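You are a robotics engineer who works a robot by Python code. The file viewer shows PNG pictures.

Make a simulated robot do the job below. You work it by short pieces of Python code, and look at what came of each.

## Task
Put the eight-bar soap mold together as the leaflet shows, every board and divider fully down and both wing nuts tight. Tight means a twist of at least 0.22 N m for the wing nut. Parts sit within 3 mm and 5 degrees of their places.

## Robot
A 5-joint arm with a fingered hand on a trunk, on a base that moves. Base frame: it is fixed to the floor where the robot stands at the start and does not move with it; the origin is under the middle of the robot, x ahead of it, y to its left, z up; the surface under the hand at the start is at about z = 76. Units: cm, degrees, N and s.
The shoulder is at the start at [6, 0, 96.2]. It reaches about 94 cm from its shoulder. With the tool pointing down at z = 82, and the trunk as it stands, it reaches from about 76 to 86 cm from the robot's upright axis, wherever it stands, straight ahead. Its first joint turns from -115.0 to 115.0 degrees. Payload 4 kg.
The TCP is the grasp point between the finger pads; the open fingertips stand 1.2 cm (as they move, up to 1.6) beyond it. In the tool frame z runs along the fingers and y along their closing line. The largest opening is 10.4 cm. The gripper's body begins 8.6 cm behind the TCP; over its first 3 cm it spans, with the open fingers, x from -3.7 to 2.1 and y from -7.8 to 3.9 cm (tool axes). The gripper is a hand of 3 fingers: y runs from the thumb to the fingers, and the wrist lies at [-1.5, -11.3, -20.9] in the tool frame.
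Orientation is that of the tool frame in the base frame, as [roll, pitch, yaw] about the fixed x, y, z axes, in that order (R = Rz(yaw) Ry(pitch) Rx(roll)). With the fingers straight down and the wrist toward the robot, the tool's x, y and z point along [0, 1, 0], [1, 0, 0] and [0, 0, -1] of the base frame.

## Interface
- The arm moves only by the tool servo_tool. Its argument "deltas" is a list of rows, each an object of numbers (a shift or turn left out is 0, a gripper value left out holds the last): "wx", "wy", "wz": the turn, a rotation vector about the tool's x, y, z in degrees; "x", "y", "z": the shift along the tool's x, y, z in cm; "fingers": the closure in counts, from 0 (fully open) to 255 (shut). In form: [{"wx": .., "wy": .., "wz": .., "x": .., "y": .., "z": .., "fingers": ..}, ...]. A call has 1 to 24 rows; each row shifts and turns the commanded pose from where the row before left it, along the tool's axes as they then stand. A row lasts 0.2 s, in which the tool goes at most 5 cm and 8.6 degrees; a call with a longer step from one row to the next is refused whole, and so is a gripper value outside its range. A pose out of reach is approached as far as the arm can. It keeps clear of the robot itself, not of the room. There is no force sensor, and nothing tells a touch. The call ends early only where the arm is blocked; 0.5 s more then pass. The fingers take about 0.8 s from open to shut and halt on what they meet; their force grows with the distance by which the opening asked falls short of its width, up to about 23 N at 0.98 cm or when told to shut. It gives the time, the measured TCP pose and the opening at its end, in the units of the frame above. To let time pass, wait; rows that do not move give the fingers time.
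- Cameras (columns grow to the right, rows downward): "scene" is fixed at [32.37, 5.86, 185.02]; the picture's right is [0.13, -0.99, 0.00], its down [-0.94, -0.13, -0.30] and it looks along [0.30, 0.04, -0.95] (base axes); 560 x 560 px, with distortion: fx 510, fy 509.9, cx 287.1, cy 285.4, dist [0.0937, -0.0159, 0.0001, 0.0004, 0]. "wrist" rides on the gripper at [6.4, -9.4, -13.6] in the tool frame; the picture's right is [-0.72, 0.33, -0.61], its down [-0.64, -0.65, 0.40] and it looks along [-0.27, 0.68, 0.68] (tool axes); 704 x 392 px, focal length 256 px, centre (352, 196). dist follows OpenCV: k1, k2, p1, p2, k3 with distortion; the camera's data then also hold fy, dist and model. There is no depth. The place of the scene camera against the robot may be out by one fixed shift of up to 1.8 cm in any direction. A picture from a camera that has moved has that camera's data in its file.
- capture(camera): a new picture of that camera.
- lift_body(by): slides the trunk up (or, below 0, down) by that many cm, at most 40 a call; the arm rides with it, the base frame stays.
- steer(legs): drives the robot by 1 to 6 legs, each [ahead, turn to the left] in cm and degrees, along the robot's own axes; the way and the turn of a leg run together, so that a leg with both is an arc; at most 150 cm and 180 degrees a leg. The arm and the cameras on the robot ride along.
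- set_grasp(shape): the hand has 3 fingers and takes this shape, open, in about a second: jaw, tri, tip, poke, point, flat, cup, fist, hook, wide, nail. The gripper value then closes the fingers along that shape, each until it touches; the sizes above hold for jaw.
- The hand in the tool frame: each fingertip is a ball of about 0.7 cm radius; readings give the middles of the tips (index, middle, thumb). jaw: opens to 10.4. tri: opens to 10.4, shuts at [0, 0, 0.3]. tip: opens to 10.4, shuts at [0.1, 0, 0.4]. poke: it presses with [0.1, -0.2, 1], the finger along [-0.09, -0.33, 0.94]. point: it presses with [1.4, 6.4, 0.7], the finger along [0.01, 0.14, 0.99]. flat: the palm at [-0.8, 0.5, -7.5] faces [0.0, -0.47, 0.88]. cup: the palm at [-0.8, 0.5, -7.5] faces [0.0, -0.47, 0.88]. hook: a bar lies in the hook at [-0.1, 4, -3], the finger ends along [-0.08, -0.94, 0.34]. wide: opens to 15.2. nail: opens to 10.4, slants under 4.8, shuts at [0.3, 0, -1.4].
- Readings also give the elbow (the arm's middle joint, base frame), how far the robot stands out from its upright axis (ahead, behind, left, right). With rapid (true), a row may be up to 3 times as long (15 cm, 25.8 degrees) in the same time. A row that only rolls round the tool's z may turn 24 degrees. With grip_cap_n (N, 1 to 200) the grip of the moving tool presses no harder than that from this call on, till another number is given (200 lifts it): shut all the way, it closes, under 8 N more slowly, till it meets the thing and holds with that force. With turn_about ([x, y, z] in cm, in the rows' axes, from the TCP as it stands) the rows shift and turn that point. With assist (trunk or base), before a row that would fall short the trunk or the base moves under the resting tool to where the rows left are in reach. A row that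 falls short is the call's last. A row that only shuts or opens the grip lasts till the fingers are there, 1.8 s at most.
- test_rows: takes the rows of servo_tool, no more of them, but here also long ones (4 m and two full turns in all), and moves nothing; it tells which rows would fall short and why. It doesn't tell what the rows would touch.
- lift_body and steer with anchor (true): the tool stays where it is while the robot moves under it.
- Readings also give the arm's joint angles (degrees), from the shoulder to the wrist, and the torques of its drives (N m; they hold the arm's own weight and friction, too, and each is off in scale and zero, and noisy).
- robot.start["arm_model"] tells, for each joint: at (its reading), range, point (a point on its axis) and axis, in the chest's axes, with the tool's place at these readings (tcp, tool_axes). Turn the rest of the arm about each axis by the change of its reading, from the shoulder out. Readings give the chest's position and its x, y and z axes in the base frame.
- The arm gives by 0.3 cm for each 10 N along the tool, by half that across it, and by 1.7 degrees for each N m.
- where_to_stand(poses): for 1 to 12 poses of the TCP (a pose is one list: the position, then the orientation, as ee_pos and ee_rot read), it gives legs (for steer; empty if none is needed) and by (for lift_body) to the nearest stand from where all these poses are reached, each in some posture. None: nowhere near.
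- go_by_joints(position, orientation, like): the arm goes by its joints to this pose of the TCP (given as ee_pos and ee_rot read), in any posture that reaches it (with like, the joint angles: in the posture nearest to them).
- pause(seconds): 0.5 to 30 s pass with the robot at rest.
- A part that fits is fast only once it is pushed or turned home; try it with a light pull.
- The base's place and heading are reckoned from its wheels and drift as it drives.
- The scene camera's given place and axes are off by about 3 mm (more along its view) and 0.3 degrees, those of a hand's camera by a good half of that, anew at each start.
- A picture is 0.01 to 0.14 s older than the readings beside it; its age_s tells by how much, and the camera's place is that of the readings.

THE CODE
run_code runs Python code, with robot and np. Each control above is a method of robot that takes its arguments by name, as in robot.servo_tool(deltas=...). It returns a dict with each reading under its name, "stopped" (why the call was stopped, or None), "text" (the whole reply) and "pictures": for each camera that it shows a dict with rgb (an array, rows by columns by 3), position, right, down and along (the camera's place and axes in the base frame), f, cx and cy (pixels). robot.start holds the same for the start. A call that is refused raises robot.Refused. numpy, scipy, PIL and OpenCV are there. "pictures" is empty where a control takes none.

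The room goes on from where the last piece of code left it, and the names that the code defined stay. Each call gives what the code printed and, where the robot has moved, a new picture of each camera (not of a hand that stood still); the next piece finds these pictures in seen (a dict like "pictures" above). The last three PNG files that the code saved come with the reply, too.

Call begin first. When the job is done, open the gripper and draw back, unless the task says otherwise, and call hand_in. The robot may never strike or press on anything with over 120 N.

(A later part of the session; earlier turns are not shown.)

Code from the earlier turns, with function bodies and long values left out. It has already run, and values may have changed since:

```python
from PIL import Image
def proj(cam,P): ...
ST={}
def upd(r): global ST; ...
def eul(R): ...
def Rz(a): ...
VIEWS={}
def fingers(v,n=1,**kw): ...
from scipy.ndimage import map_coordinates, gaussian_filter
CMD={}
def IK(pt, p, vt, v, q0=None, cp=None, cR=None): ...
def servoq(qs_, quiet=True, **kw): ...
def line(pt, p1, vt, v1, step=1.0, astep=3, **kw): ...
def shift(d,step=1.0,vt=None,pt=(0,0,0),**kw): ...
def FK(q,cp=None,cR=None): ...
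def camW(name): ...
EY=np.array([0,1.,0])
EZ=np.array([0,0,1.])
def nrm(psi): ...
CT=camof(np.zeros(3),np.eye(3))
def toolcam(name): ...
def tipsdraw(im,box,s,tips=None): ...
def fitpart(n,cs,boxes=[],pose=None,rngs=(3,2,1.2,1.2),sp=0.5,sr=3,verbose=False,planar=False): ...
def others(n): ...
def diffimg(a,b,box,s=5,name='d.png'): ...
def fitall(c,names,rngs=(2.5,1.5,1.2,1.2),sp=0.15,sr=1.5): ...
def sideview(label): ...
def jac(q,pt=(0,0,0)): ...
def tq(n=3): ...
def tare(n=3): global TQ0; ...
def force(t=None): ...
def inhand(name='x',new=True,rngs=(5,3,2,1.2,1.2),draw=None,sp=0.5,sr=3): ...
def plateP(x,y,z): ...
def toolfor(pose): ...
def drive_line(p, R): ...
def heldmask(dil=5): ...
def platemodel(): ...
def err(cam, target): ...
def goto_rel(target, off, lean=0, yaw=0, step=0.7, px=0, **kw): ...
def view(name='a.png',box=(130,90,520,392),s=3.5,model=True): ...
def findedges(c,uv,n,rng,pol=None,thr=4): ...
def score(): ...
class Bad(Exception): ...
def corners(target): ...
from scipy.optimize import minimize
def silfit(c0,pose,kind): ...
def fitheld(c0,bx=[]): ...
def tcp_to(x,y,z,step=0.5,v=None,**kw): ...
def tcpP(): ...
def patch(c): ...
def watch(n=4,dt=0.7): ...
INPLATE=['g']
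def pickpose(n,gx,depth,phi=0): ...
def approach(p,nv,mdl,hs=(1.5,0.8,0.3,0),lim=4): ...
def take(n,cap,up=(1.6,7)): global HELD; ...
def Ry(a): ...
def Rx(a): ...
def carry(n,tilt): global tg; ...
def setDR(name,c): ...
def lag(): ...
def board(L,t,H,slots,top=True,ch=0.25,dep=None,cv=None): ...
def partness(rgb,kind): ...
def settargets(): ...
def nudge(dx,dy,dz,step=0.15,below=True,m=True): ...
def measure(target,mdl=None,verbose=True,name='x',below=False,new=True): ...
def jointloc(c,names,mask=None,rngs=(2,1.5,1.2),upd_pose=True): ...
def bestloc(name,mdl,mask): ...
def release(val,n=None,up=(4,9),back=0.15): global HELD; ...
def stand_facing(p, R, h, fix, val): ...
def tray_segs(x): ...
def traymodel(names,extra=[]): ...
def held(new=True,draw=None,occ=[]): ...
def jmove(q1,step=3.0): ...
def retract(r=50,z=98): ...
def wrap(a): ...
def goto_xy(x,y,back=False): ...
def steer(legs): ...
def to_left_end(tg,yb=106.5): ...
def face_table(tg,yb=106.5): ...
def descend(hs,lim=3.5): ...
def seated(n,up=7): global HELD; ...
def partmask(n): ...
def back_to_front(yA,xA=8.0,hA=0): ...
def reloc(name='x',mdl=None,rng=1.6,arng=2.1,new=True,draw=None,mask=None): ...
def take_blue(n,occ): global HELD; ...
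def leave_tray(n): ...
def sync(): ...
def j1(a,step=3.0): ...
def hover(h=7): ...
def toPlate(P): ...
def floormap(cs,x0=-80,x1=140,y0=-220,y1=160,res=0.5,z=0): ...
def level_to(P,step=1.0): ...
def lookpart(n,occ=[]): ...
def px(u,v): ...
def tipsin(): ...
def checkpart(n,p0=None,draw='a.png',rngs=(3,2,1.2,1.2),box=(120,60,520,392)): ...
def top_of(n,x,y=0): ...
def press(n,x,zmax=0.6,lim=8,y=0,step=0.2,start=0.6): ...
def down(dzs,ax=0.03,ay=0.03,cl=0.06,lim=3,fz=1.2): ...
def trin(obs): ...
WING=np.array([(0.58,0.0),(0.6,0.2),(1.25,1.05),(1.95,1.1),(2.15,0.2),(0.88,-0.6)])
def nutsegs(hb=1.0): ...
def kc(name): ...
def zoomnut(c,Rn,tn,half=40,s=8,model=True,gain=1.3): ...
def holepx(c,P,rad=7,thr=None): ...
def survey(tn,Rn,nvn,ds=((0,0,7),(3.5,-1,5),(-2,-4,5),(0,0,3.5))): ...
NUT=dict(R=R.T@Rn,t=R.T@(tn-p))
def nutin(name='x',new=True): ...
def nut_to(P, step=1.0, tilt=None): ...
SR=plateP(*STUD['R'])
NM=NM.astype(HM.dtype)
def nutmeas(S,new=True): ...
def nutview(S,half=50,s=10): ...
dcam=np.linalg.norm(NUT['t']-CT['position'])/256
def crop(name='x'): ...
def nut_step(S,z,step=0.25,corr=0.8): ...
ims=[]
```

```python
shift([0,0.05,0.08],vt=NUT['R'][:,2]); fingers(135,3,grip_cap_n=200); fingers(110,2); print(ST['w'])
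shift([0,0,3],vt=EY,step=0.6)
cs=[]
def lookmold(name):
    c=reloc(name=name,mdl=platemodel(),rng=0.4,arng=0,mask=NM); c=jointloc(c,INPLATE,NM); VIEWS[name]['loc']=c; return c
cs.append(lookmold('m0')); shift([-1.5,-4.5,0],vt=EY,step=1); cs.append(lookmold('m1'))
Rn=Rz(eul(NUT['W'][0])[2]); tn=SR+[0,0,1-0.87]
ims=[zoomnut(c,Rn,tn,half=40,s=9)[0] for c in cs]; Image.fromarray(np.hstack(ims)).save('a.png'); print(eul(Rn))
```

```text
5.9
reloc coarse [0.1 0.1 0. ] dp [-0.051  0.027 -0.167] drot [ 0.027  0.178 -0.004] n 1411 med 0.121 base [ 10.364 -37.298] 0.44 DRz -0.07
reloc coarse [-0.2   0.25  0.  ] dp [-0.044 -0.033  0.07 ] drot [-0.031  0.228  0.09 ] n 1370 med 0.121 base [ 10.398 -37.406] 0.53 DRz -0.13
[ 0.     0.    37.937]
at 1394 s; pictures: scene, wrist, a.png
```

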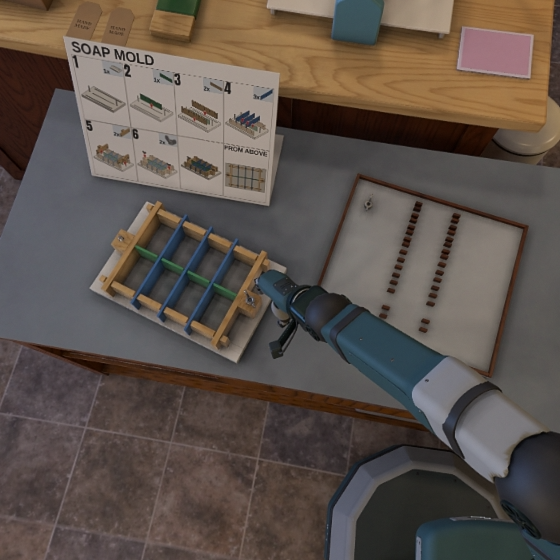

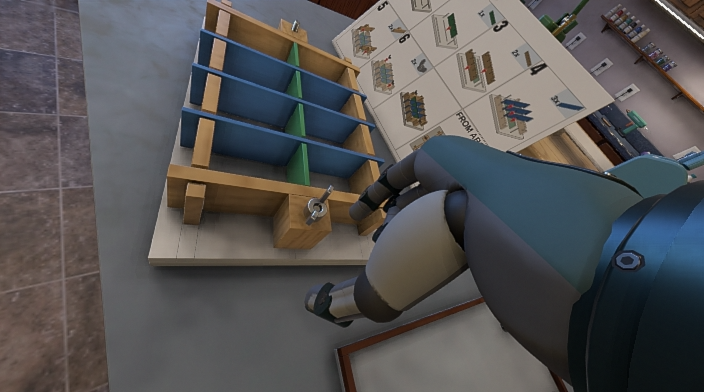

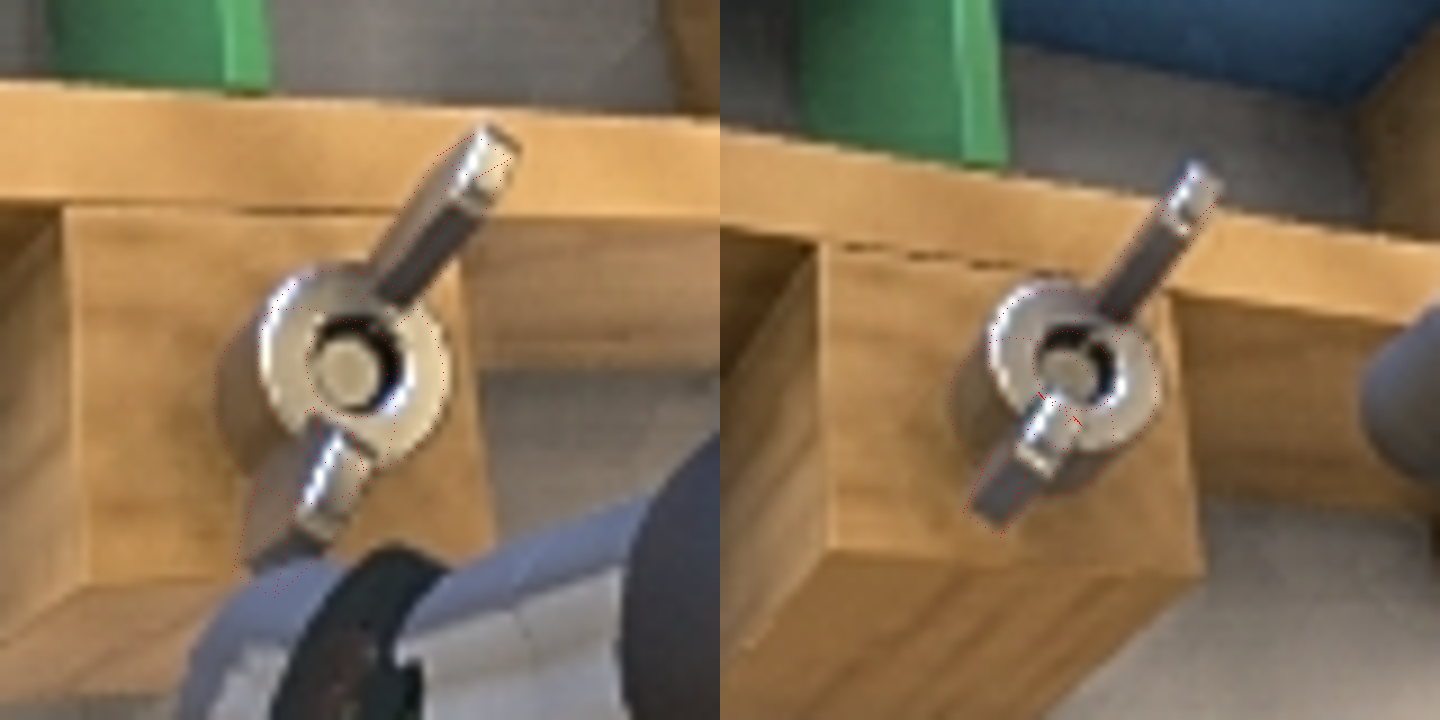

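```python
from scipy.ndimage import map_coordinates
def nutpts():
    P=[];Dd=[]
    a=np.linspace(0,2*np.pi,40,endpoint=False)
    for r in (0.9,0.43):
        for t in a:
            if r>0.5 and abs(np.sin(t))<0.3: continue
            P.append([r*np.cos(t),r*np.sin(t),0]); Dd.append([-np.sin(t),np.cos(t),0])
    n0=len(P)
    for sx in (1,-1):
        for y in (0.19,-0.19):
            for (r0,z0),(r1,z1) in zip(WING[1:-2],WING[2:-1]):
                for s in np.linspace(0.1,0.9,7): P.append([sx*(r0+s*(r1-r0)),y,z0+s*(z1-z0)]); d=np.array([sx*(r1-r0),0,z1-z0]); Dd.append(d/np.linalg.norm(d))
    return np.array(P),np.array(Dd),n0
NPT,NDD,N0=nutpts()
def nutscore(c,G,S,yaw,z):
    R=Rz(yaw); P=NPT@R.T+S+[0,0,z]; uv=proj(c,P); t=proj(c,P+0.05*NDD@R.T)-uv; t/=np.linalg.norm(t,axis=1)[:,None]+1e-9
    gx=np.stack([map_coordinates(g,uv[:,::-1].T,order=1) for g in G[0]]); gy=np.stack([map_coordinates(g,uv[:,::-1].T,order=1) for g in G[1]])
    return np.sqrt(np.sqrt(((gx*t[:,1]-gy*t[:,0])**2).sum(0))).mean()
def fitnut(cs,S,yaws=np.arange(0,180,3.),zs=np.arange(-0.55,0.4,0.08)):
    Gs=[]
    for c in cs:
        f=c['rgb'].astype(float); Gs.append(([gaussian_filter(f[...,k],0.6,order=(0,1)) for k in range(3)],[gaussian_filter(f[...,k],0.6,order=(1,0)) for k in range(3)]))
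    sc=lambda x:-sum(nutscore(c,G,S,*x) for c,G in zip(cs,Gs))
    b=min(((y,z) for y in yaws for z in zs),key=sc); r=minimize(sc,b,method='Nelder-Mead',options=dict(initial_simplex=np.array([b,(b[0]+2,b[1]),(b[0],b[1]+0.05)]),xatol=0.005,fatol=1e-4))
    return r.x[0],r.x[1],-r.fun/len(cs)
print([fitnut([c],SR) for c in cs],fitnut(cs,SR))
shift([0,0,3],vt=EY); fingers(0,2); upd(robot.set_grasp(shape='poke')); upd(robot.pause(seconds=1)); print(ST['tips'].tolist()); fingers(255,2); upd(robot.pause(seconds=1)); print(ST['tips'].tolist())
```

```text
[(np.float64(38.26530903298408), np.float64(0.19485252326587227), np.float64(6.135624983904496)), (np.float64(37.890094578266144), np.float64(0.2429138451814653), np.float64(5.967410943678234))] (np.float64(38.024320161901414), np.float64(0.21827133051119757), np.float64(6.021584478749487))
[[0.19, -0.11, 0.29], [-0.93, -0.36, -4.66], [0.63, -0.28, -4.11]]
[[0.19, -0.11, 0.29], [-0.93, -0.36, -4.66], [0.63, -0.28, -4.11]]
at 1405 s; pictures: scene, wrist
```

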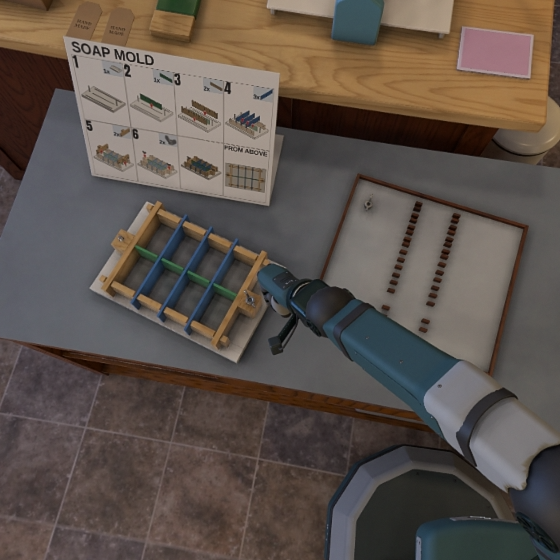

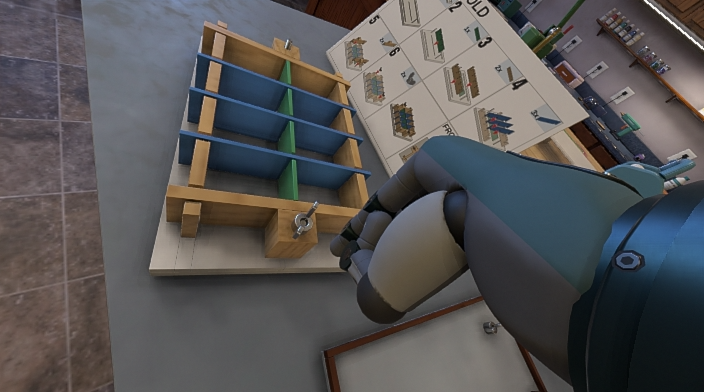

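```python
PK=np.array(ST['tips'][0]); FD=np.array([-0.03,-0.17,0.985]); FD/=np.linalg.norm(FD)
CR=dict(S=SR,a=128.,rho=1.8,z=0.22+0.45)
def cpt(a=None,rho=None,z=None):
    a=CR['a'] if a is None else a; return CR['S']+(CR['rho'] if rho is None else rho)*nrm(a)+[0,0,CR['z'] if z is None else z]
def arc(da,dz=0,step=7.5):
    n=int(np.ceil(abs(da)/step)); q=CMD['q']; out=[]
    for i in range(1,n+1):
        q=IK(PK,cpt(CR['a']+da*i/n,z=CR['z']+dz*i/n),FD,-EZ,q); assert IK.err<0.02; out.append(q)
    servoq(out); CR['a']+=da; CR['z']+=dz
def crankF(n=1,quiet=False):
    F=force(tq(n)); a=CR['a']; p,R=FK(CMD['q']); d=R@(ST['tips'][0]-PK); er,et=nrm(a),nrm(a-90)
    if not quiet: print('a %.0f  F rad %.1f tan %.1f z %.1f | tip defl rad %.2f tan %.2f z %.2f | push dir in tool'%(a,F@er,F@et,F[2],d@er,d@et,d[2]),(R.T@nrm(a-120))[:2].round(1))
    return F
line(PK,cpt(z=3),FD,-EZ,step=0.8); c=lookmold('x'); line(PK,cpt(z=2),FD,-EZ,step=0.5); line(PK,cpt(),FD,-EZ,step=0.4); arc(-20); tare(2); arc(-20); crankF()
for i in range(7):
    arc(-15); F=crankF()
    if np.linalg.norm(F)>5: break
c=lookmold('x'); print(fitnut([c],SR)); y,z,_=fitnut([c],SR); Image.fromarray(zoomnut(c,Rz(y),SR+[0,0,z],half=55,s=9)[0]).save('a.png')
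```

```text
reloc coarse [ 0.2  -0.25 -0.2 ] dp [ 0.002 -0.026 -0.097] drot [ 0.222  0.135 -0.096] n 1239 med 0.115 base [ 10.307 -37.352] 0.44 DRz 0.02
a 88  F rad 0.1 tan 0.1 z -0.2 | tip defl rad 0.00 tan 0.00 z 0.00 | push dir in tool [-1.   0.2]
a 73  F rad 0.3 tan 0.1 z -0.5 | tip defl rad 0.00 tan 0.00 z 0.00 | push dir in tool [-1.  -0.1]
a 58  F rad 0.5 tan -1.7 z -0.6 | tip defl rad 0.09 tan 0.03 z -0.01 | push dir in tool [-0.9 -0.3]
a 43  F rad 0.4 tan -0.7 z -0.4 | tip defl rad 0.42 tan -0.08 z -0.05 | push dir in tool [-0.8 -0.6]
a 28  F rad 1.0 tan -1.2 z 0.1 | tip defl rad -0.11 tan -0.06 z 0.09 | push dir in tool [-0.6 -0.7]
a 13  F rad 0.2 tan -0.2 z -0.2 | tip defl rad 0.16 tan -0.12 z 0.01 | push dir in tool [-0.4 -0.9]
a -2  F rad -0.6 tan -1.0 z 0.8 | tip defl rad 0.12 tan -0.16 z 0.01 | push dir in tool [-0.2 -1. ]
a -17  F rad 0.7 tan -0.7 z 0.3 | tip defl rad 0.01 tan -0.02 z 0.04 | push dir in tool [ 0.1 -1. ]
reloc coarse [-0.   0.1  0.2] dp [ 0.099 -0.007 -0.016] drot [-0.072 -0.138  0.367] n 1462 med 0.131 base [ 10.751 -37.684] 0.8 DRz 0.10
(np.float64(151.6774697364308), np.float64(0.37005681558046494), np.float64(3.9081282582820545))
at 1423 s; pictures: scene, wrist, a.png
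```

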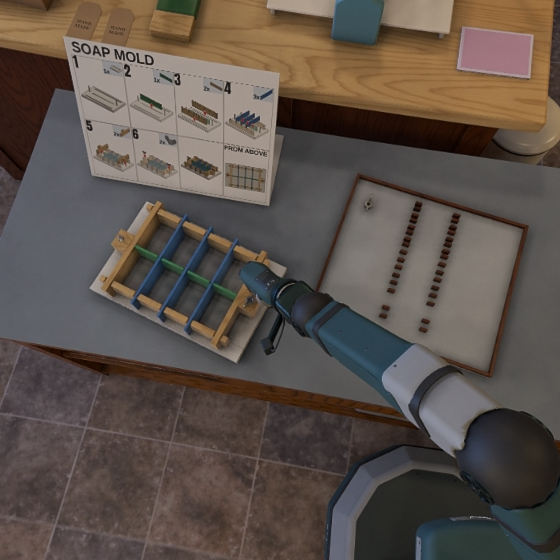

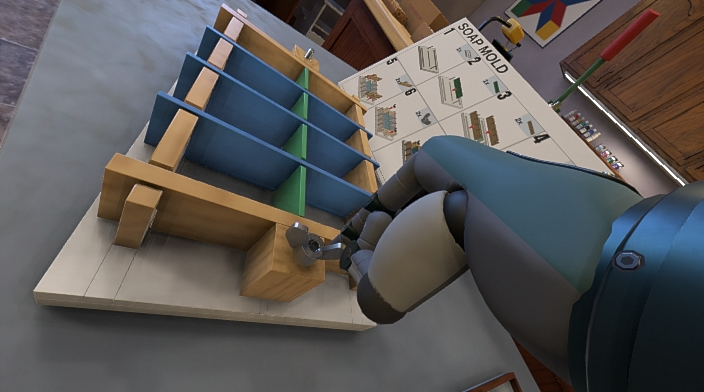

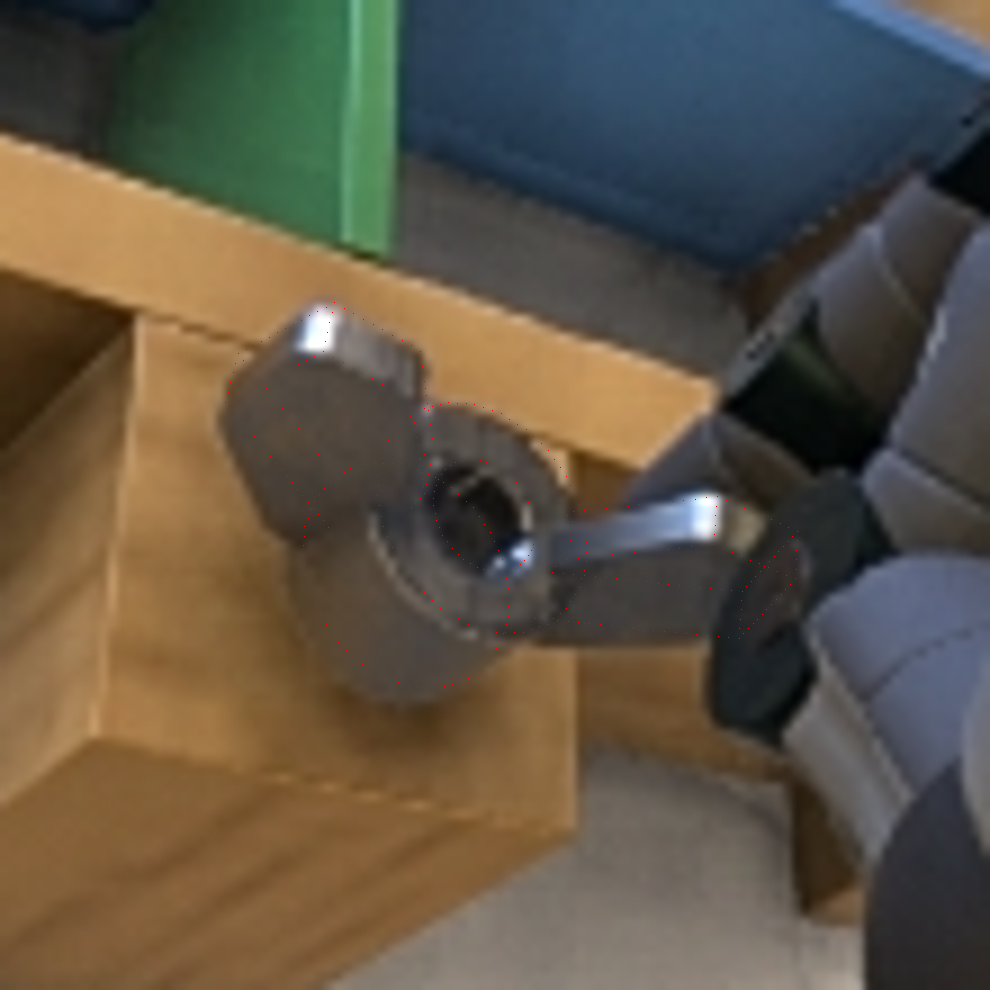

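```python
def run(total,seg=20,pitch=0.15,lim=4.5):
    done=0
    while done<total:
        arc(-seg,dz=-pitch*seg/360); done+=seg; F=crankF()
        if np.linalg.norm(F)>lim: print('force'); return False
    return True
def inspect_nut(back=15,yaw=None):
    a=CR['a']; arc(back); line(PK,cpt(z=3),FD,-EZ,step=0.5); cs=[]
    p,R=FK(CMD['q'])
    for i,d in enumerate(((-3.0,0,3.2),(-4.5,-2.5,3.2))):
        e=R[:,0]*[1,1,0]; e/=np.linalg.norm(e); f=np.cross(e,EZ)
        line(PK,CR['S']+d[0]*e+(d[1]+2)*f+[0,0,d[2]],FD,-EZ,step=1); cs.append(lookmold('m%d'%i))
    y,z,sc=fitnut(cs,CR['S'],yaws=(a-30+np.arange(-30,45,3.)) if yaw is None else yaw+np.arange(-12,12,3.)); print('nut yaw %.1f top z %.2f score %.2f'%(y,z,sc),'expected yaw',a-30)
    Image.fromarray(np.hstack([zoomnut(c,Rz(y),CR['S']+[0,0,z],half=40,s=9)[0] for c in cs])).save('a.png'); return y,z
run(280); y,z=inspect_nut()
```

```text
a -37  F rad 0.8 tan -0.9 z 1.3 | tip defl rad 0.02 tan -0.17 z -0.00 | push dir in tool [ 0.4 -0.9]
a -57  F rad 1.0 tan -1.0 z 0.6 | tip defl rad 0.02 tan 0.03 z 0.07 | push dir in tool [ 0.7 -0.7]
a -77  F rad 2.3 tan 0.9 z 2.4 | tip defl rad 0.47 tan 1.07 z 0.38 | push dir in tool [ 0.9 -0.4]
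a -97  F rad 2.9 tan -0.0 z 2.7 | tip defl rad 0.30 tan 0.43 z 0.21 | push dir in tool [ 1.  -0.1]
a -117  F rad 3.0 tan -1.0 z 3.4 | tip defl rad 0.53 tan 0.27 z 0.12 | push dir in tool [1.  0.3]
force
reloc coarse [-0.05 -0.25  0.  ] dp [-0.033 -0.01   0.115] drot [-0.228  0.085 -0.085] n 1605 med 0.12 base [ 10.638 -37.616] 0.72 DRz 0.17
reloc coarse [-0.1 -0.   0. ] dp [-0.059 -0.022 -0.055] drot [ 0.01   0.012 -0.08 ] n 1567 med 0.111 base [ 10.507 -37.565] 0.64 DRz 0.07
nut yaw -141.5 top z 0.25 score 5.99 expected yaw -147.0
at 1436 s; pictures: scene, wrist, a.png
```

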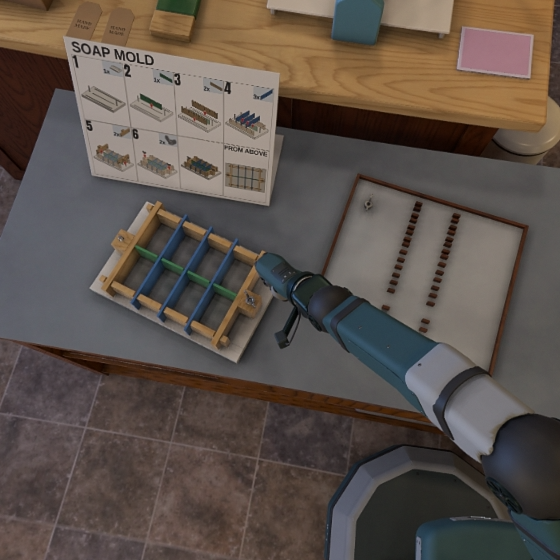

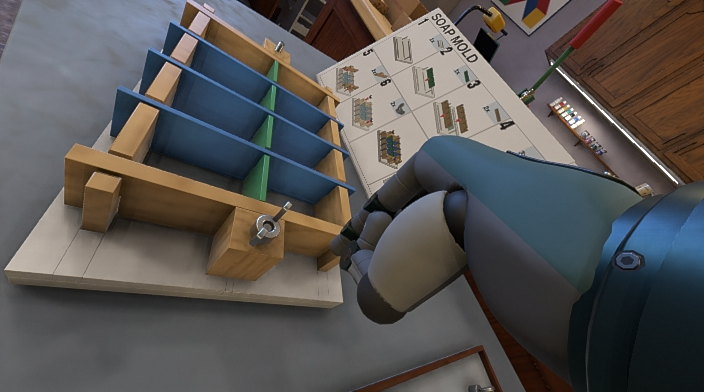

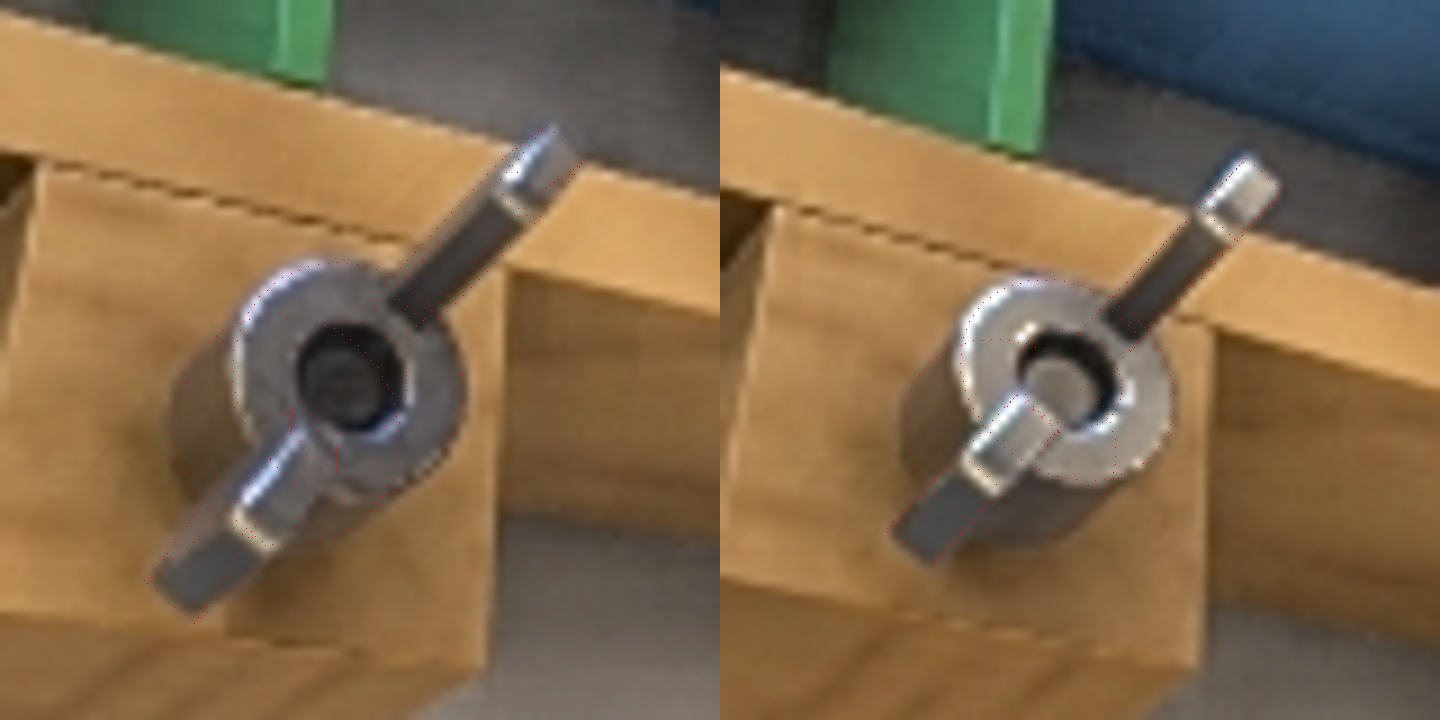

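```python
def stroke(a0,a1=-57,z=None,seg=30,lim=4.5,rho=1.75):
    CR.update(a=a0,rho=rho); 
    if z is not None: CR['z']=z
    line(PK,cpt(z=CR['z']+1.7),FD,-EZ,step=1.0); line(PK,cpt(),FD,-EZ,step=0.45); tare(1)
    n=int(np.ceil((a0-a1)/seg)); ok=True
    for i in range(n):
        arc(-(a0-a1)/n); F=crankF()
        if np.linalg.norm(F)>lim: print('force'); ok=False; break
    return ok
def leave(back=12):
    arc(back); line(PK,cpt(z=CR['z']+1.7),FD,-EZ,step=0.6)
ok=stroke(88,z=0.25+0.45)
for k in range(2):
    if not ok: break
    leave(); ok=stroke(145)
y,z=inspect_nut()
```

```text
a 59  F rad 0.7 tan -1.1 z 0.3 | tip defl rad 0.13 tan -0.13 z 0.00 | push dir in tool [-0.9 -0.3]
a 30  F rad 0.3 tan -0.1 z 0.4 | tip defl rad 0.54 tan -0.08 z -0.02 | push dir in tool [-0.7 -0.7]
a 1  F rad 0.9 tan -1.5 z 0.4 | tip defl rad -0.12 tan -0.00 z 0.06 | push dir in tool [-0.2 -1. ]
a -28  F rad -0.1 tan 0.9 z 1.0 | tip defl rad 0.06 tan -0.48 z -0.05 | push dir in tool [ 0.3 -1. ]
a -57  F rad 0.6 tan -0.4 z 1.5 | tip defl rad -0.06 tan -0.05 z 0.03 | push dir in tool [ 0.7 -0.7]
a 116  F rad 1.9 tan 2.8 z -2.0 | tip defl rad 0.11 tan 0.19 z 0.07 | push dir in tool [-0.8  0.6]
a 87  F rad 2.7 tan 3.0 z -2.3 | tip defl rad -0.16 tan -0.26 z 0.07 | push dir in tool [-1.   0.1]
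force
reloc coarse [-0.  -0.4  0.4] dp [0.054 0.023 0.037] drot [-0.144  0.092  0.026] n 1603 med 0.121 base [ 10.586 -37.567] 0.67 DRz 0.05
reloc coarse [ 0.05 -0.15  0.  ] dp [-0.003  0.015 -0.021] drot [-0.099  0.035  0.062] n 1585 med 0.104 base [ 10.637 -37.609] 0.73 DRz 0.15
nut yaw 62.1 top z 0.21 score 5.46 expected yaw 57.28571428571428
at 1462 s; pictures: scene, wrist, a.png
```

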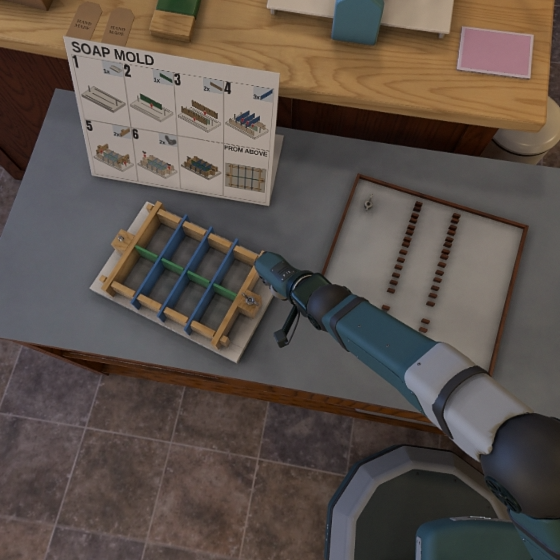

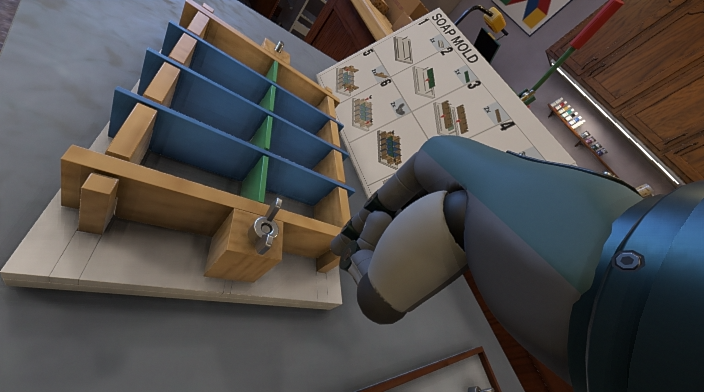

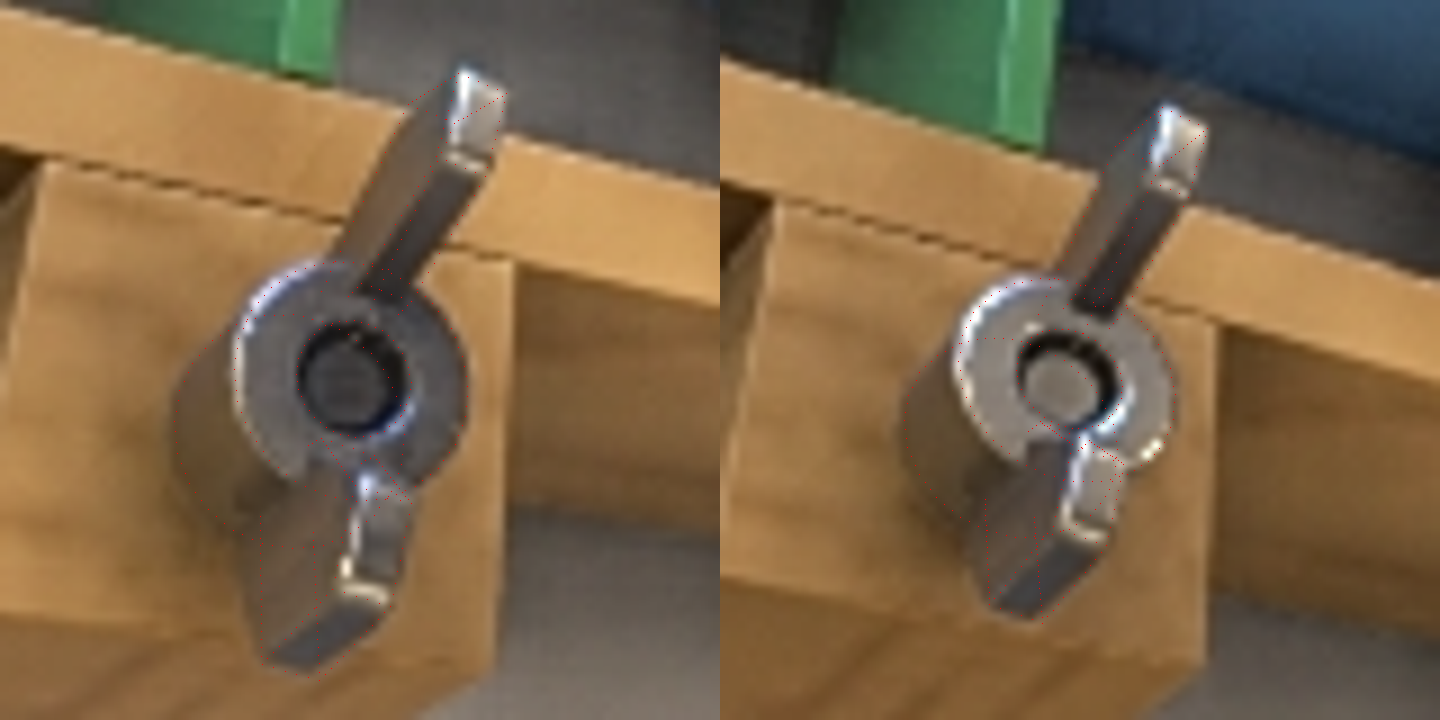

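```python
FD=np.array([-0.08,-0.35,0.93]); FD/=np.linalg.norm(FD)
def stroke(a0,a1=-57,z=None,seg=30,lim=5,rho=1.75):
    CR.update(a=a0,rho=rho)
    if z is not None: CR['z']=z
    line(PK,cpt(z=CR['z']+2.0),FD,-EZ,step=1.0); line(PK,cpt(z=CR['z']+1.4),FD,-EZ,step=0.4); tare(1); line(PK,cpt(),FD,-EZ,step=0.45); F=crankF()
    if np.linalg.norm(F)>3: print('landed on something'); return False
    n=int(np.ceil((a0-a1)/seg))
    for i in range(n):
        arc(-(a0-a1)/n); F=crankF()
        if np.linalg.norm(F)>lim: print('force'); return False
    return True
ok=stroke(115,z=0.21+0.45)
for k in range(2):
    if not ok: break
    leave(); ok=stroke(155)
y,z=inspect_nut(); print(CMD['q'])
```

```text
a 115  F rad 0.3 tan 0.6 z -0.5 | tip defl rad 0.14 tan 0.14 z 0.07 | push dir in tool [-0.8  0.6]
a 86  F rad 1.2 tan -1.0 z -0.4 | tip defl rad 0.20 tan 0.06 z 0.07 | push dir in tool [-1.   0.2]
a 58  F rad -0.0 tan -1.9 z -0.2 | tip defl rad 0.32 tan 0.06 z -0.05 | push dir in tool [-0.9 -0.3]
a 29  F rad 2.0 tan -1.9 z -0.7 | tip defl rad 0.01 tan -0.01 z -0.04 | push dir in tool [-0.7 -0.7]
a 0  F rad 0.7 tan -0.9 z 0.5 | tip defl rad 0.25 tan -0.26 z 0.04 | push dir in tool [-0.2 -0.9]
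a -28  F rad -0.1 tan -0.3 z 0.5 | tip defl rad -0.03 tan -0.14 z 0.07 | push dir in tool [ 0.2 -0.9]
a -57  F rad 0.3 tan -0.9 z -0.1 | tip defl rad -0.04 tan 0.01 z -0.10 | push dir in tool [ 0.7 -0.7]
a 155  F rad -0.3 tan 1.0 z -1.0 | tip defl rad 0.08 tan 0.24 z -0.07 | push dir in tool [-0.2  0.9]
a 128  F rad 0.2 tan -2.3 z 0.4 | tip defl rad -0.01 tan -0.09 z 0.12 | push dir in tool [-0.6  0.7]
a 102  F rad 1.2 tan -0.7 z -1.4 | tip defl rad 0.41 tan 0.37 z 0.10 | push dir in tool [-0.9  0.4]
a 76  F rad 3.1 tan -1.6 z -1.1 | tip defl rad -0.54 tan -0.40 z 0.11 | push dir in tool [-1. -0.]
a 49  F rad 2.3 tan -3.2 z -1.9 | tip defl rad -0.58 tan -0.11 z 0.11 | push dir in tool [-0.9 -0.4]
a 22  F rad 3.0 tan -2.4 z -0.8 | tip defl rad -0.24 tan 0.04 z 0.07 | push dir in tool [-0.6 -0.7]
a -4  F rad 2.4 tan -2.8 z -1.7 | tip defl rad -0.60 tan 0.47 z 0.00 | push dir in tool [-0.2 -0.9]
a -30  F rad 0.6 tan -3.9 z -0.5 | tip defl rad -0.22 tan 0.43 z 0.10 | push dir in tool [ 0.3 -0.9]
a -57  F rad 0.8 tan -2.0 z 0.4 | tip defl rad 0.02 tan 0.53 z 0.03 | push dir in tool [ 0.7 -0.7]
a 155  F rad -0.2 tan 0.8 z -0.7 | tip defl rad 0.13 tan 0.21 z 0.04 | push dir in tool [-0.2  0.9]
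a 128  F rad 0.1 tan 0.5 z -0.5 | tip defl rad 0.21 tan 0.12 z 0.04 | push dir in tool [-0.6  0.7]
a 102  F rad 1.5 tan 0.1 z -2.0 | tip defl rad 0.11 tan 0.20 z -0.00 | push dir in tool [-0.9  0.4]
a 76  F rad 1.0 tan -0.3 z -0.9 | tip defl rad 0.77 tan 0.47 z 0.11 | push dir in tool [-1. -0.]
a 49  F rad 0.8 tan -2.3 z -0.9 | tip defl rad 0.06 tan -0.09 z 0.04 | push dir in tool [-0.9 -0.4]
a 22  F rad 1.1 tan -1.8 z -1.4 | tip defl rad 0.28 tan -0.03 z 0.08 | push dir in tool [-0.6 -0.7]
a -4  F rad 1.6 tan -2.3 z -0.9 | tip defl rad 0.24 tan -0.15 z 0.08 | push dir in tool [-0.2 -0.9]
a -30  F rad -0.1 tan -1.8 z -0.9 | tip defl rad 0.05 tan -0.14 z 0.02 | push dir in tool [ 0.3 -0.9]
a -57  F rad 0.1 tan -2.0 z -0.1 | tip defl rad -0.08 tan -0.25 z 0.07 | push dir in tool [ 0.7 -0.7]
reloc coarse [0.1 0.1 0. ] dp [-0.031  0.026  0.007] drot [-0.294  0.033  0.114] n 1645 med 0.136 base [ 10.713 -37.686] 0.84 DRz 0.10
reloc coarse [ 0.05 -0.05  0.  ] dp [-0.024 -0.026 -0.111] drot [ 0.044  0.01  -0.17 ] n 1572 med 0.123 base [ 10.538 -37.559] 0.67 DRz -0.02
nut yaw -63.2 top z 0.01 score 5.35 expected yaw -87.0
[-45.675  41.246   0.    100.142   0.    -19.121   5.442]
at 1522 s; pictures: scene, wrist, a.png
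```

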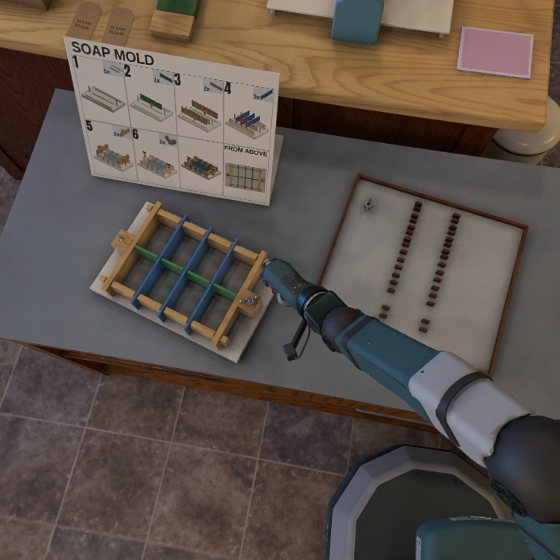

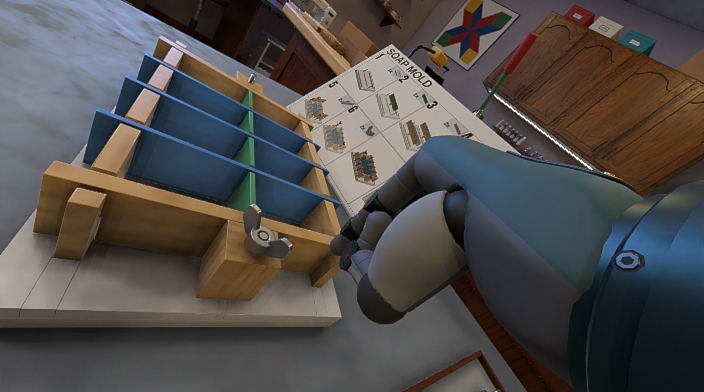

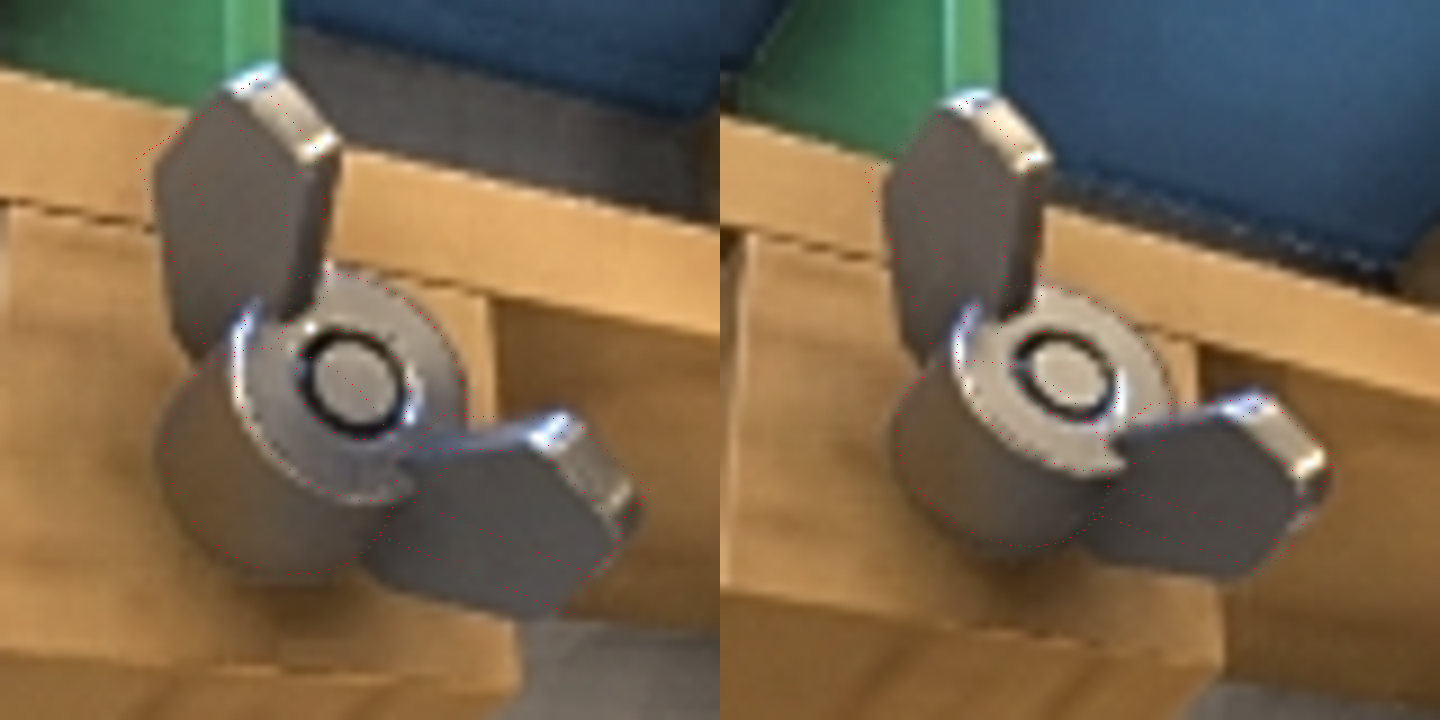

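```python
zz=0.0
for k in range(4):
    ok=stroke(162,a1=-62,z=zz+0.42,lim=5.5); zz-=0.07
    if not ok: break
    if k<3: leave()
y,z=inspect_nut(); print(CMD['q'])
```

```text
a 162  F rad -0.3 tan 0.9 z -0.7 | tip defl rad 0.01 tan 0.13 z 0.02 | push dir in tool [-0.1  0.9]
a 134  F rad 1.0 tan -0.5 z -0.8 | tip defl rad 0.07 tan 0.20 z 0.14 | push dir in tool [-0.6  0.8]
a 106  F rad 1.3 tan -0.8 z -1.4 | tip defl rad 0.15 tan 0.15 z 0.14 | push dir in tool [-0.9  0.5]
a 78  F rad 1.7 tan -1.0 z -1.5 | tip defl rad 0.22 tan 0.09 z 0.10 | push dir in tool [-1.  0.]
a 50  F rad 2.6 tan -2.2 z -0.8 | tip defl rad -0.62 tan -0.26 z 0.10 | push dir in tool [-0.9 -0.4]
a 22  F rad 3.3 tan -2.9 z -1.1 | tip defl rad -0.77 tan -0.05 z 0.08 | push dir in tool [-0.6 -0.7]
a -6  F rad 0.9 tan -1.8 z -0.8 | tip defl rad -0.30 tan 0.26 z -0.00 | push dir in tool [-0.1 -0.9]
a -34  F rad 1.0 tan -3.1 z -1.1 | tip defl rad -0.24 tan 0.66 z 0.19 | push dir in tool [ 0.3 -0.9]
a -62  F rad 1.3 tan -1.2 z -0.3 | tip defl rad 0.05 tan 0.87 z 0.12 | push dir in tool [ 0.7 -0.6]
a 162  F rad -0.1 tan 0.5 z -0.3 | tip defl rad 0.05 tan 0.05 z 0.03 | push dir in tool [-0.1  0.9]
a 134  F rad 0.1 tan 0.4 z -0.3 | tip defl rad 0.07 tan 0.02 z 0.03 | push dir in tool [-0.6  0.8]
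a 106  F rad 1.7 tan -0.3 z -2.2 | tip defl rad -0.04 tan 0.05 z 0.00 | push dir in tool [-0.9  0.5]
a 78  F rad 0.1 tan -0.7 z -0.2 | tip defl rad 0.31 tan 0.12 z 0.06 | push dir in tool [-1.  0.]
a 50  F rad 1.2 tan -1.8 z 0.4 | tip defl rad -0.06 tan -0.00 z 0.12 | push dir in tool [-0.9 -0.4]
a 22  F rad 2.3 tan -2.4 z -2.4 | tip defl rad -0.00 tan 0.04 z -0.07 | push dir in tool [-0.6 -0.7]
a -6  F rad 1.2 tan -1.7 z -1.9 | tip defl rad 0.47 tan -0.29 z 0.05 | push dir in tool [-0.1 -0.9]
a -34  F rad 1.6 tan -1.8 z 0.9 | tip defl rad -0.01 tan -0.04 z 0.14 | push dir in tool [ 0.3 -0.9]
a -62  F rad 0.2 tan -0.8 z -0.1 | tip defl rad -0.08 tan -0.25 z 0.13 | push dir in tool [ 0.7 -0.6]
a 162  F rad -0.3 tan 0.7 z -0.5 | tip defl rad -0.05 tan 0.11 z 0.02 | push dir in tool [-0.1  0.9]
a 134  F rad 0.8 tan -0.3 z -1.9 | tip defl rad 0.03 tan 0.11 z 0.04 | push dir in tool [-0.6  0.8]
a 106  F rad 0.8 tan -0.6 z -0.2 | tip defl rad 0.31 tan 0.58 z 0.16 | push dir in tool [-0.9  0.5]
a 78  F rad 2.0 tan -1.1 z -2.1 | tip defl rad 0.17 tan 0.07 z -0.07 | push dir in tool [-1.  0.]
a 50  F rad 1.4 tan -1.3 z -0.0 | tip defl rad 0.09 tan -0.04 z 0.09 | push dir in tool [-0.9 -0.4]
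a 22  F rad 0.8 tan -1.7 z -0.5 | tip defl rad 0.04 tan -0.05 z -0.06 | push dir in tool [-0.6 -0.7]
a -6  F rad 1.2 tan -1.7 z -1.5 | tip defl rad 0.11 tan -0.14 z 0.12 | push dir in tool [-0.1 -0.9]
a -34  F rad 0.1 tan -2.4 z 0.3 | tip defl rad 0.06 tan -0.06 z -0.04 | push dir in tool [ 0.3 -0.9]
a -62  F rad -0.0 tan -2.1 z 1.0 | tip defl rad -0.12 tan -0.36 z 0.04 | push dir in tool [ 0.7 -0.6]
a 162  F rad -0.7 tan 2.2 z -1.9 | tip defl rad 0.16 tan -0.07 z 0.03 | push dir in tool [-0.1  0.9]
a 134  F rad 0.4 tan 0.0 z -1.8 | tip defl rad 0.12 tan -0.06 z -0.04 | push dir in tool [-0.6  0.8]
a 106  F rad 3.2 tan 1.5 z -3.5 | tip defl rad 0.17 tan 0.26 z 0.06 | push dir in tool [-0.9  0.5]
a 78  F rad 4.2 tan 1.3 z -3.5 | tip defl rad 0.08 tan 0.01 z 0.05 | push dir in tool [-1.  0.]
force
reloc coarse [-0.05  0.1   0.2 ] dp [-0.062  0.057  0.022] drot [-0.231  0.298  0.058] n 1643 med 0.135 base [ 10.531 -37.555] 0.73 DRz 0.02
reloc coarse [0.2  0.15 0.  ] dp [ 0.052 -0.013 -0.006] drot [-0.23   0.172  0.01 ] n 1606 med 0.122 base [ 10.592 -37.578] 0.74 DRz -0.02
nut yaw 52.1 top z -0.20 score 5.41 expected yaw 48.0
[-45.592  41.395   0.     99.641   0.    -18.769   5.442]
at 1597 s; pictures: scene, wrist, a.png
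```

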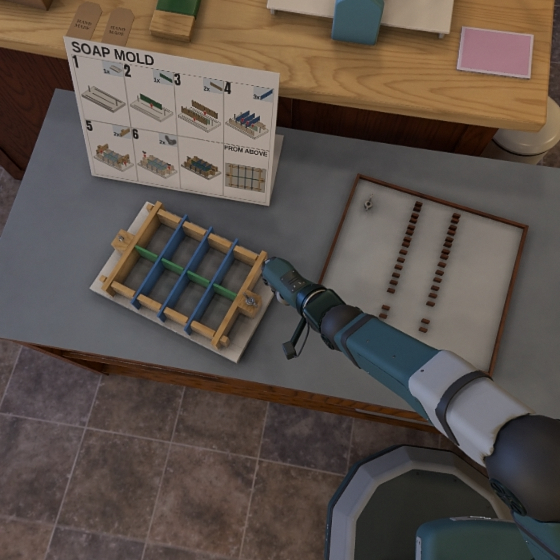

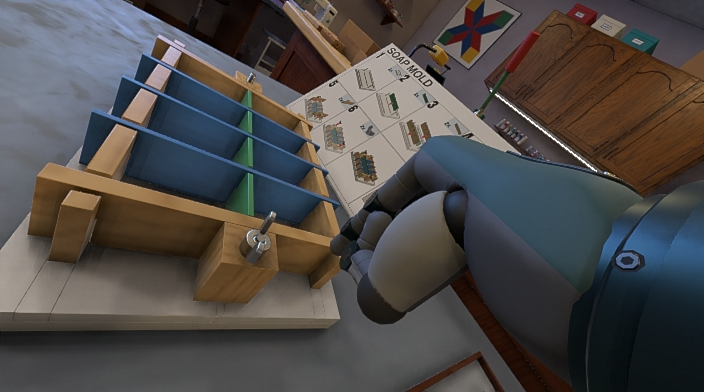

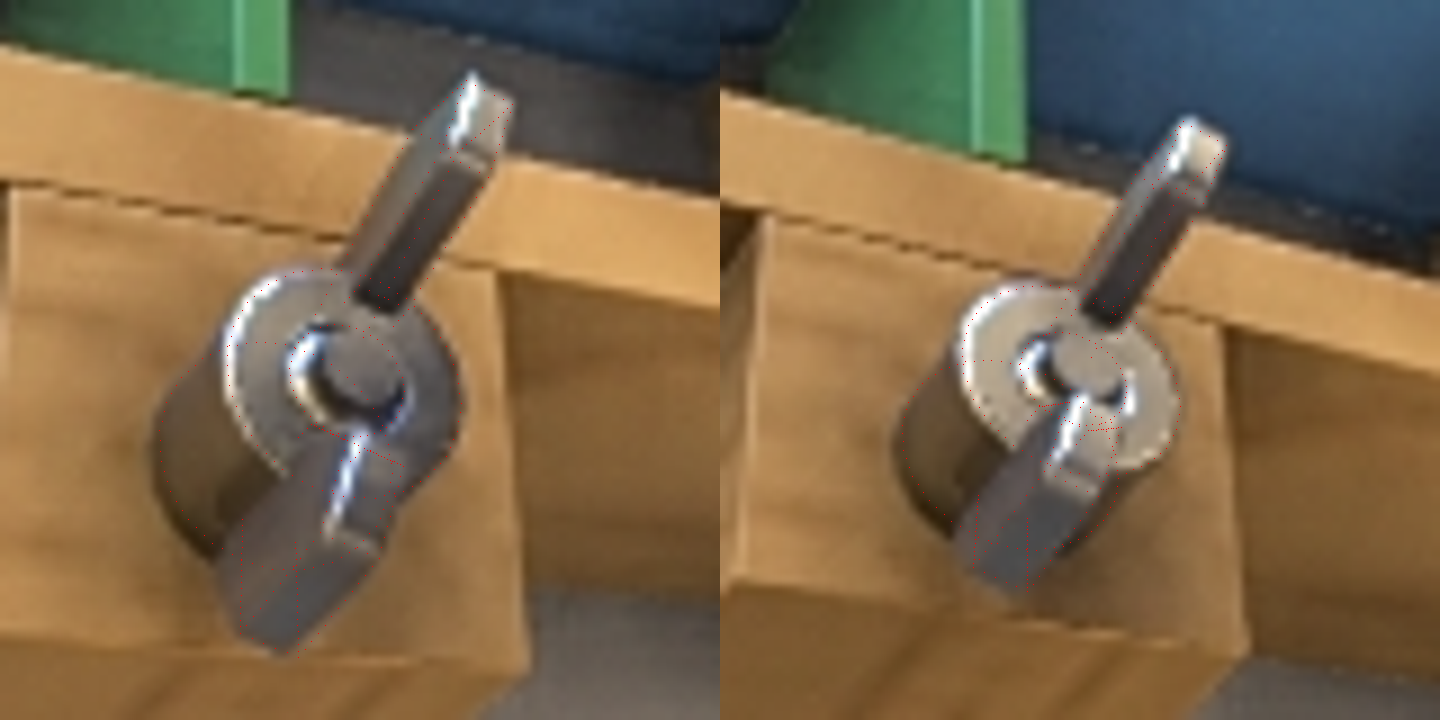

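```python
def stroke(a0,a1=-62,z=None,seg=22,lim=5,rho=1.75):
    CR.update(a=a0,rho=rho)
    if z is not None: CR['z']=z
    line(PK,cpt(z=CR['z']+2.6),FD,-EZ,step=1.0); line(PK,cpt(),FD,-EZ,step=0.45); d=np.linalg.norm(ST['tips'][0]-PK)
    if d>0.5: print('landed on something',d); return False
    arc(-4); tare(1); n=int(np.ceil((CR['a']-a1)/seg)); da=(CR['a']-a1)/n
    for i in range(n):
        arc(-da); F=crankF()
        if -F@nrm(CR['a']-120)>lim or np.linalg.norm(F)>lim+3: print('force'); return False
    return True
ok=stroke(112,z=-0.2+0.42); zz=-0.25
for k in range(3):
    if not ok: break
    leave(); ok=stroke(166,z=zz+0.42); zz-=0.06
y,z=inspect_nut()
```

```text
a 87  F rad 0.4 tan 0.2 z -0.4 | tip defl rad 0.18 tan -0.05 z 0.03 | push dir in tool [-1.   0.2]
a 66  F rad 0.5 tan -2.1 z -0.9 | tip defl rad 0.09 tan 0.09 z 0.10 | push dir in tool [-1.  -0.2]
a 44  F rad 1.4 tan -1.2 z 1.2 | tip defl rad 0.41 tan -0.01 z 0.05 | push dir in tool [-0.8 -0.5]
a 23  F rad 1.0 tan -5.4 z 0.6 | tip defl rad -0.16 tan -0.04 z 0.14 | push dir in tool [-0.6 -0.7]
force
reloc coarse [-0.    0.05  0.  ] dp [-0.095  0.116  0.045] drot [-0.173  0.27   0.023] n 1656 med 0.142 base [ 10.518 -37.482] 0.76 DRz -0.02
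reloc coarse [-0.15 -0.1   0.2 ] dp [-0.013  0.01   0.015] drot [-0.095  0.237  0.036] n 1595 med 0.129 base [ 10.536 -37.505] 0.8 DRz 0.06
nut yaw 8.1 top z -0.06 score 5.22 expected yaw -7.0
at 1614 s; pictures: scene, wrist, a.png
```

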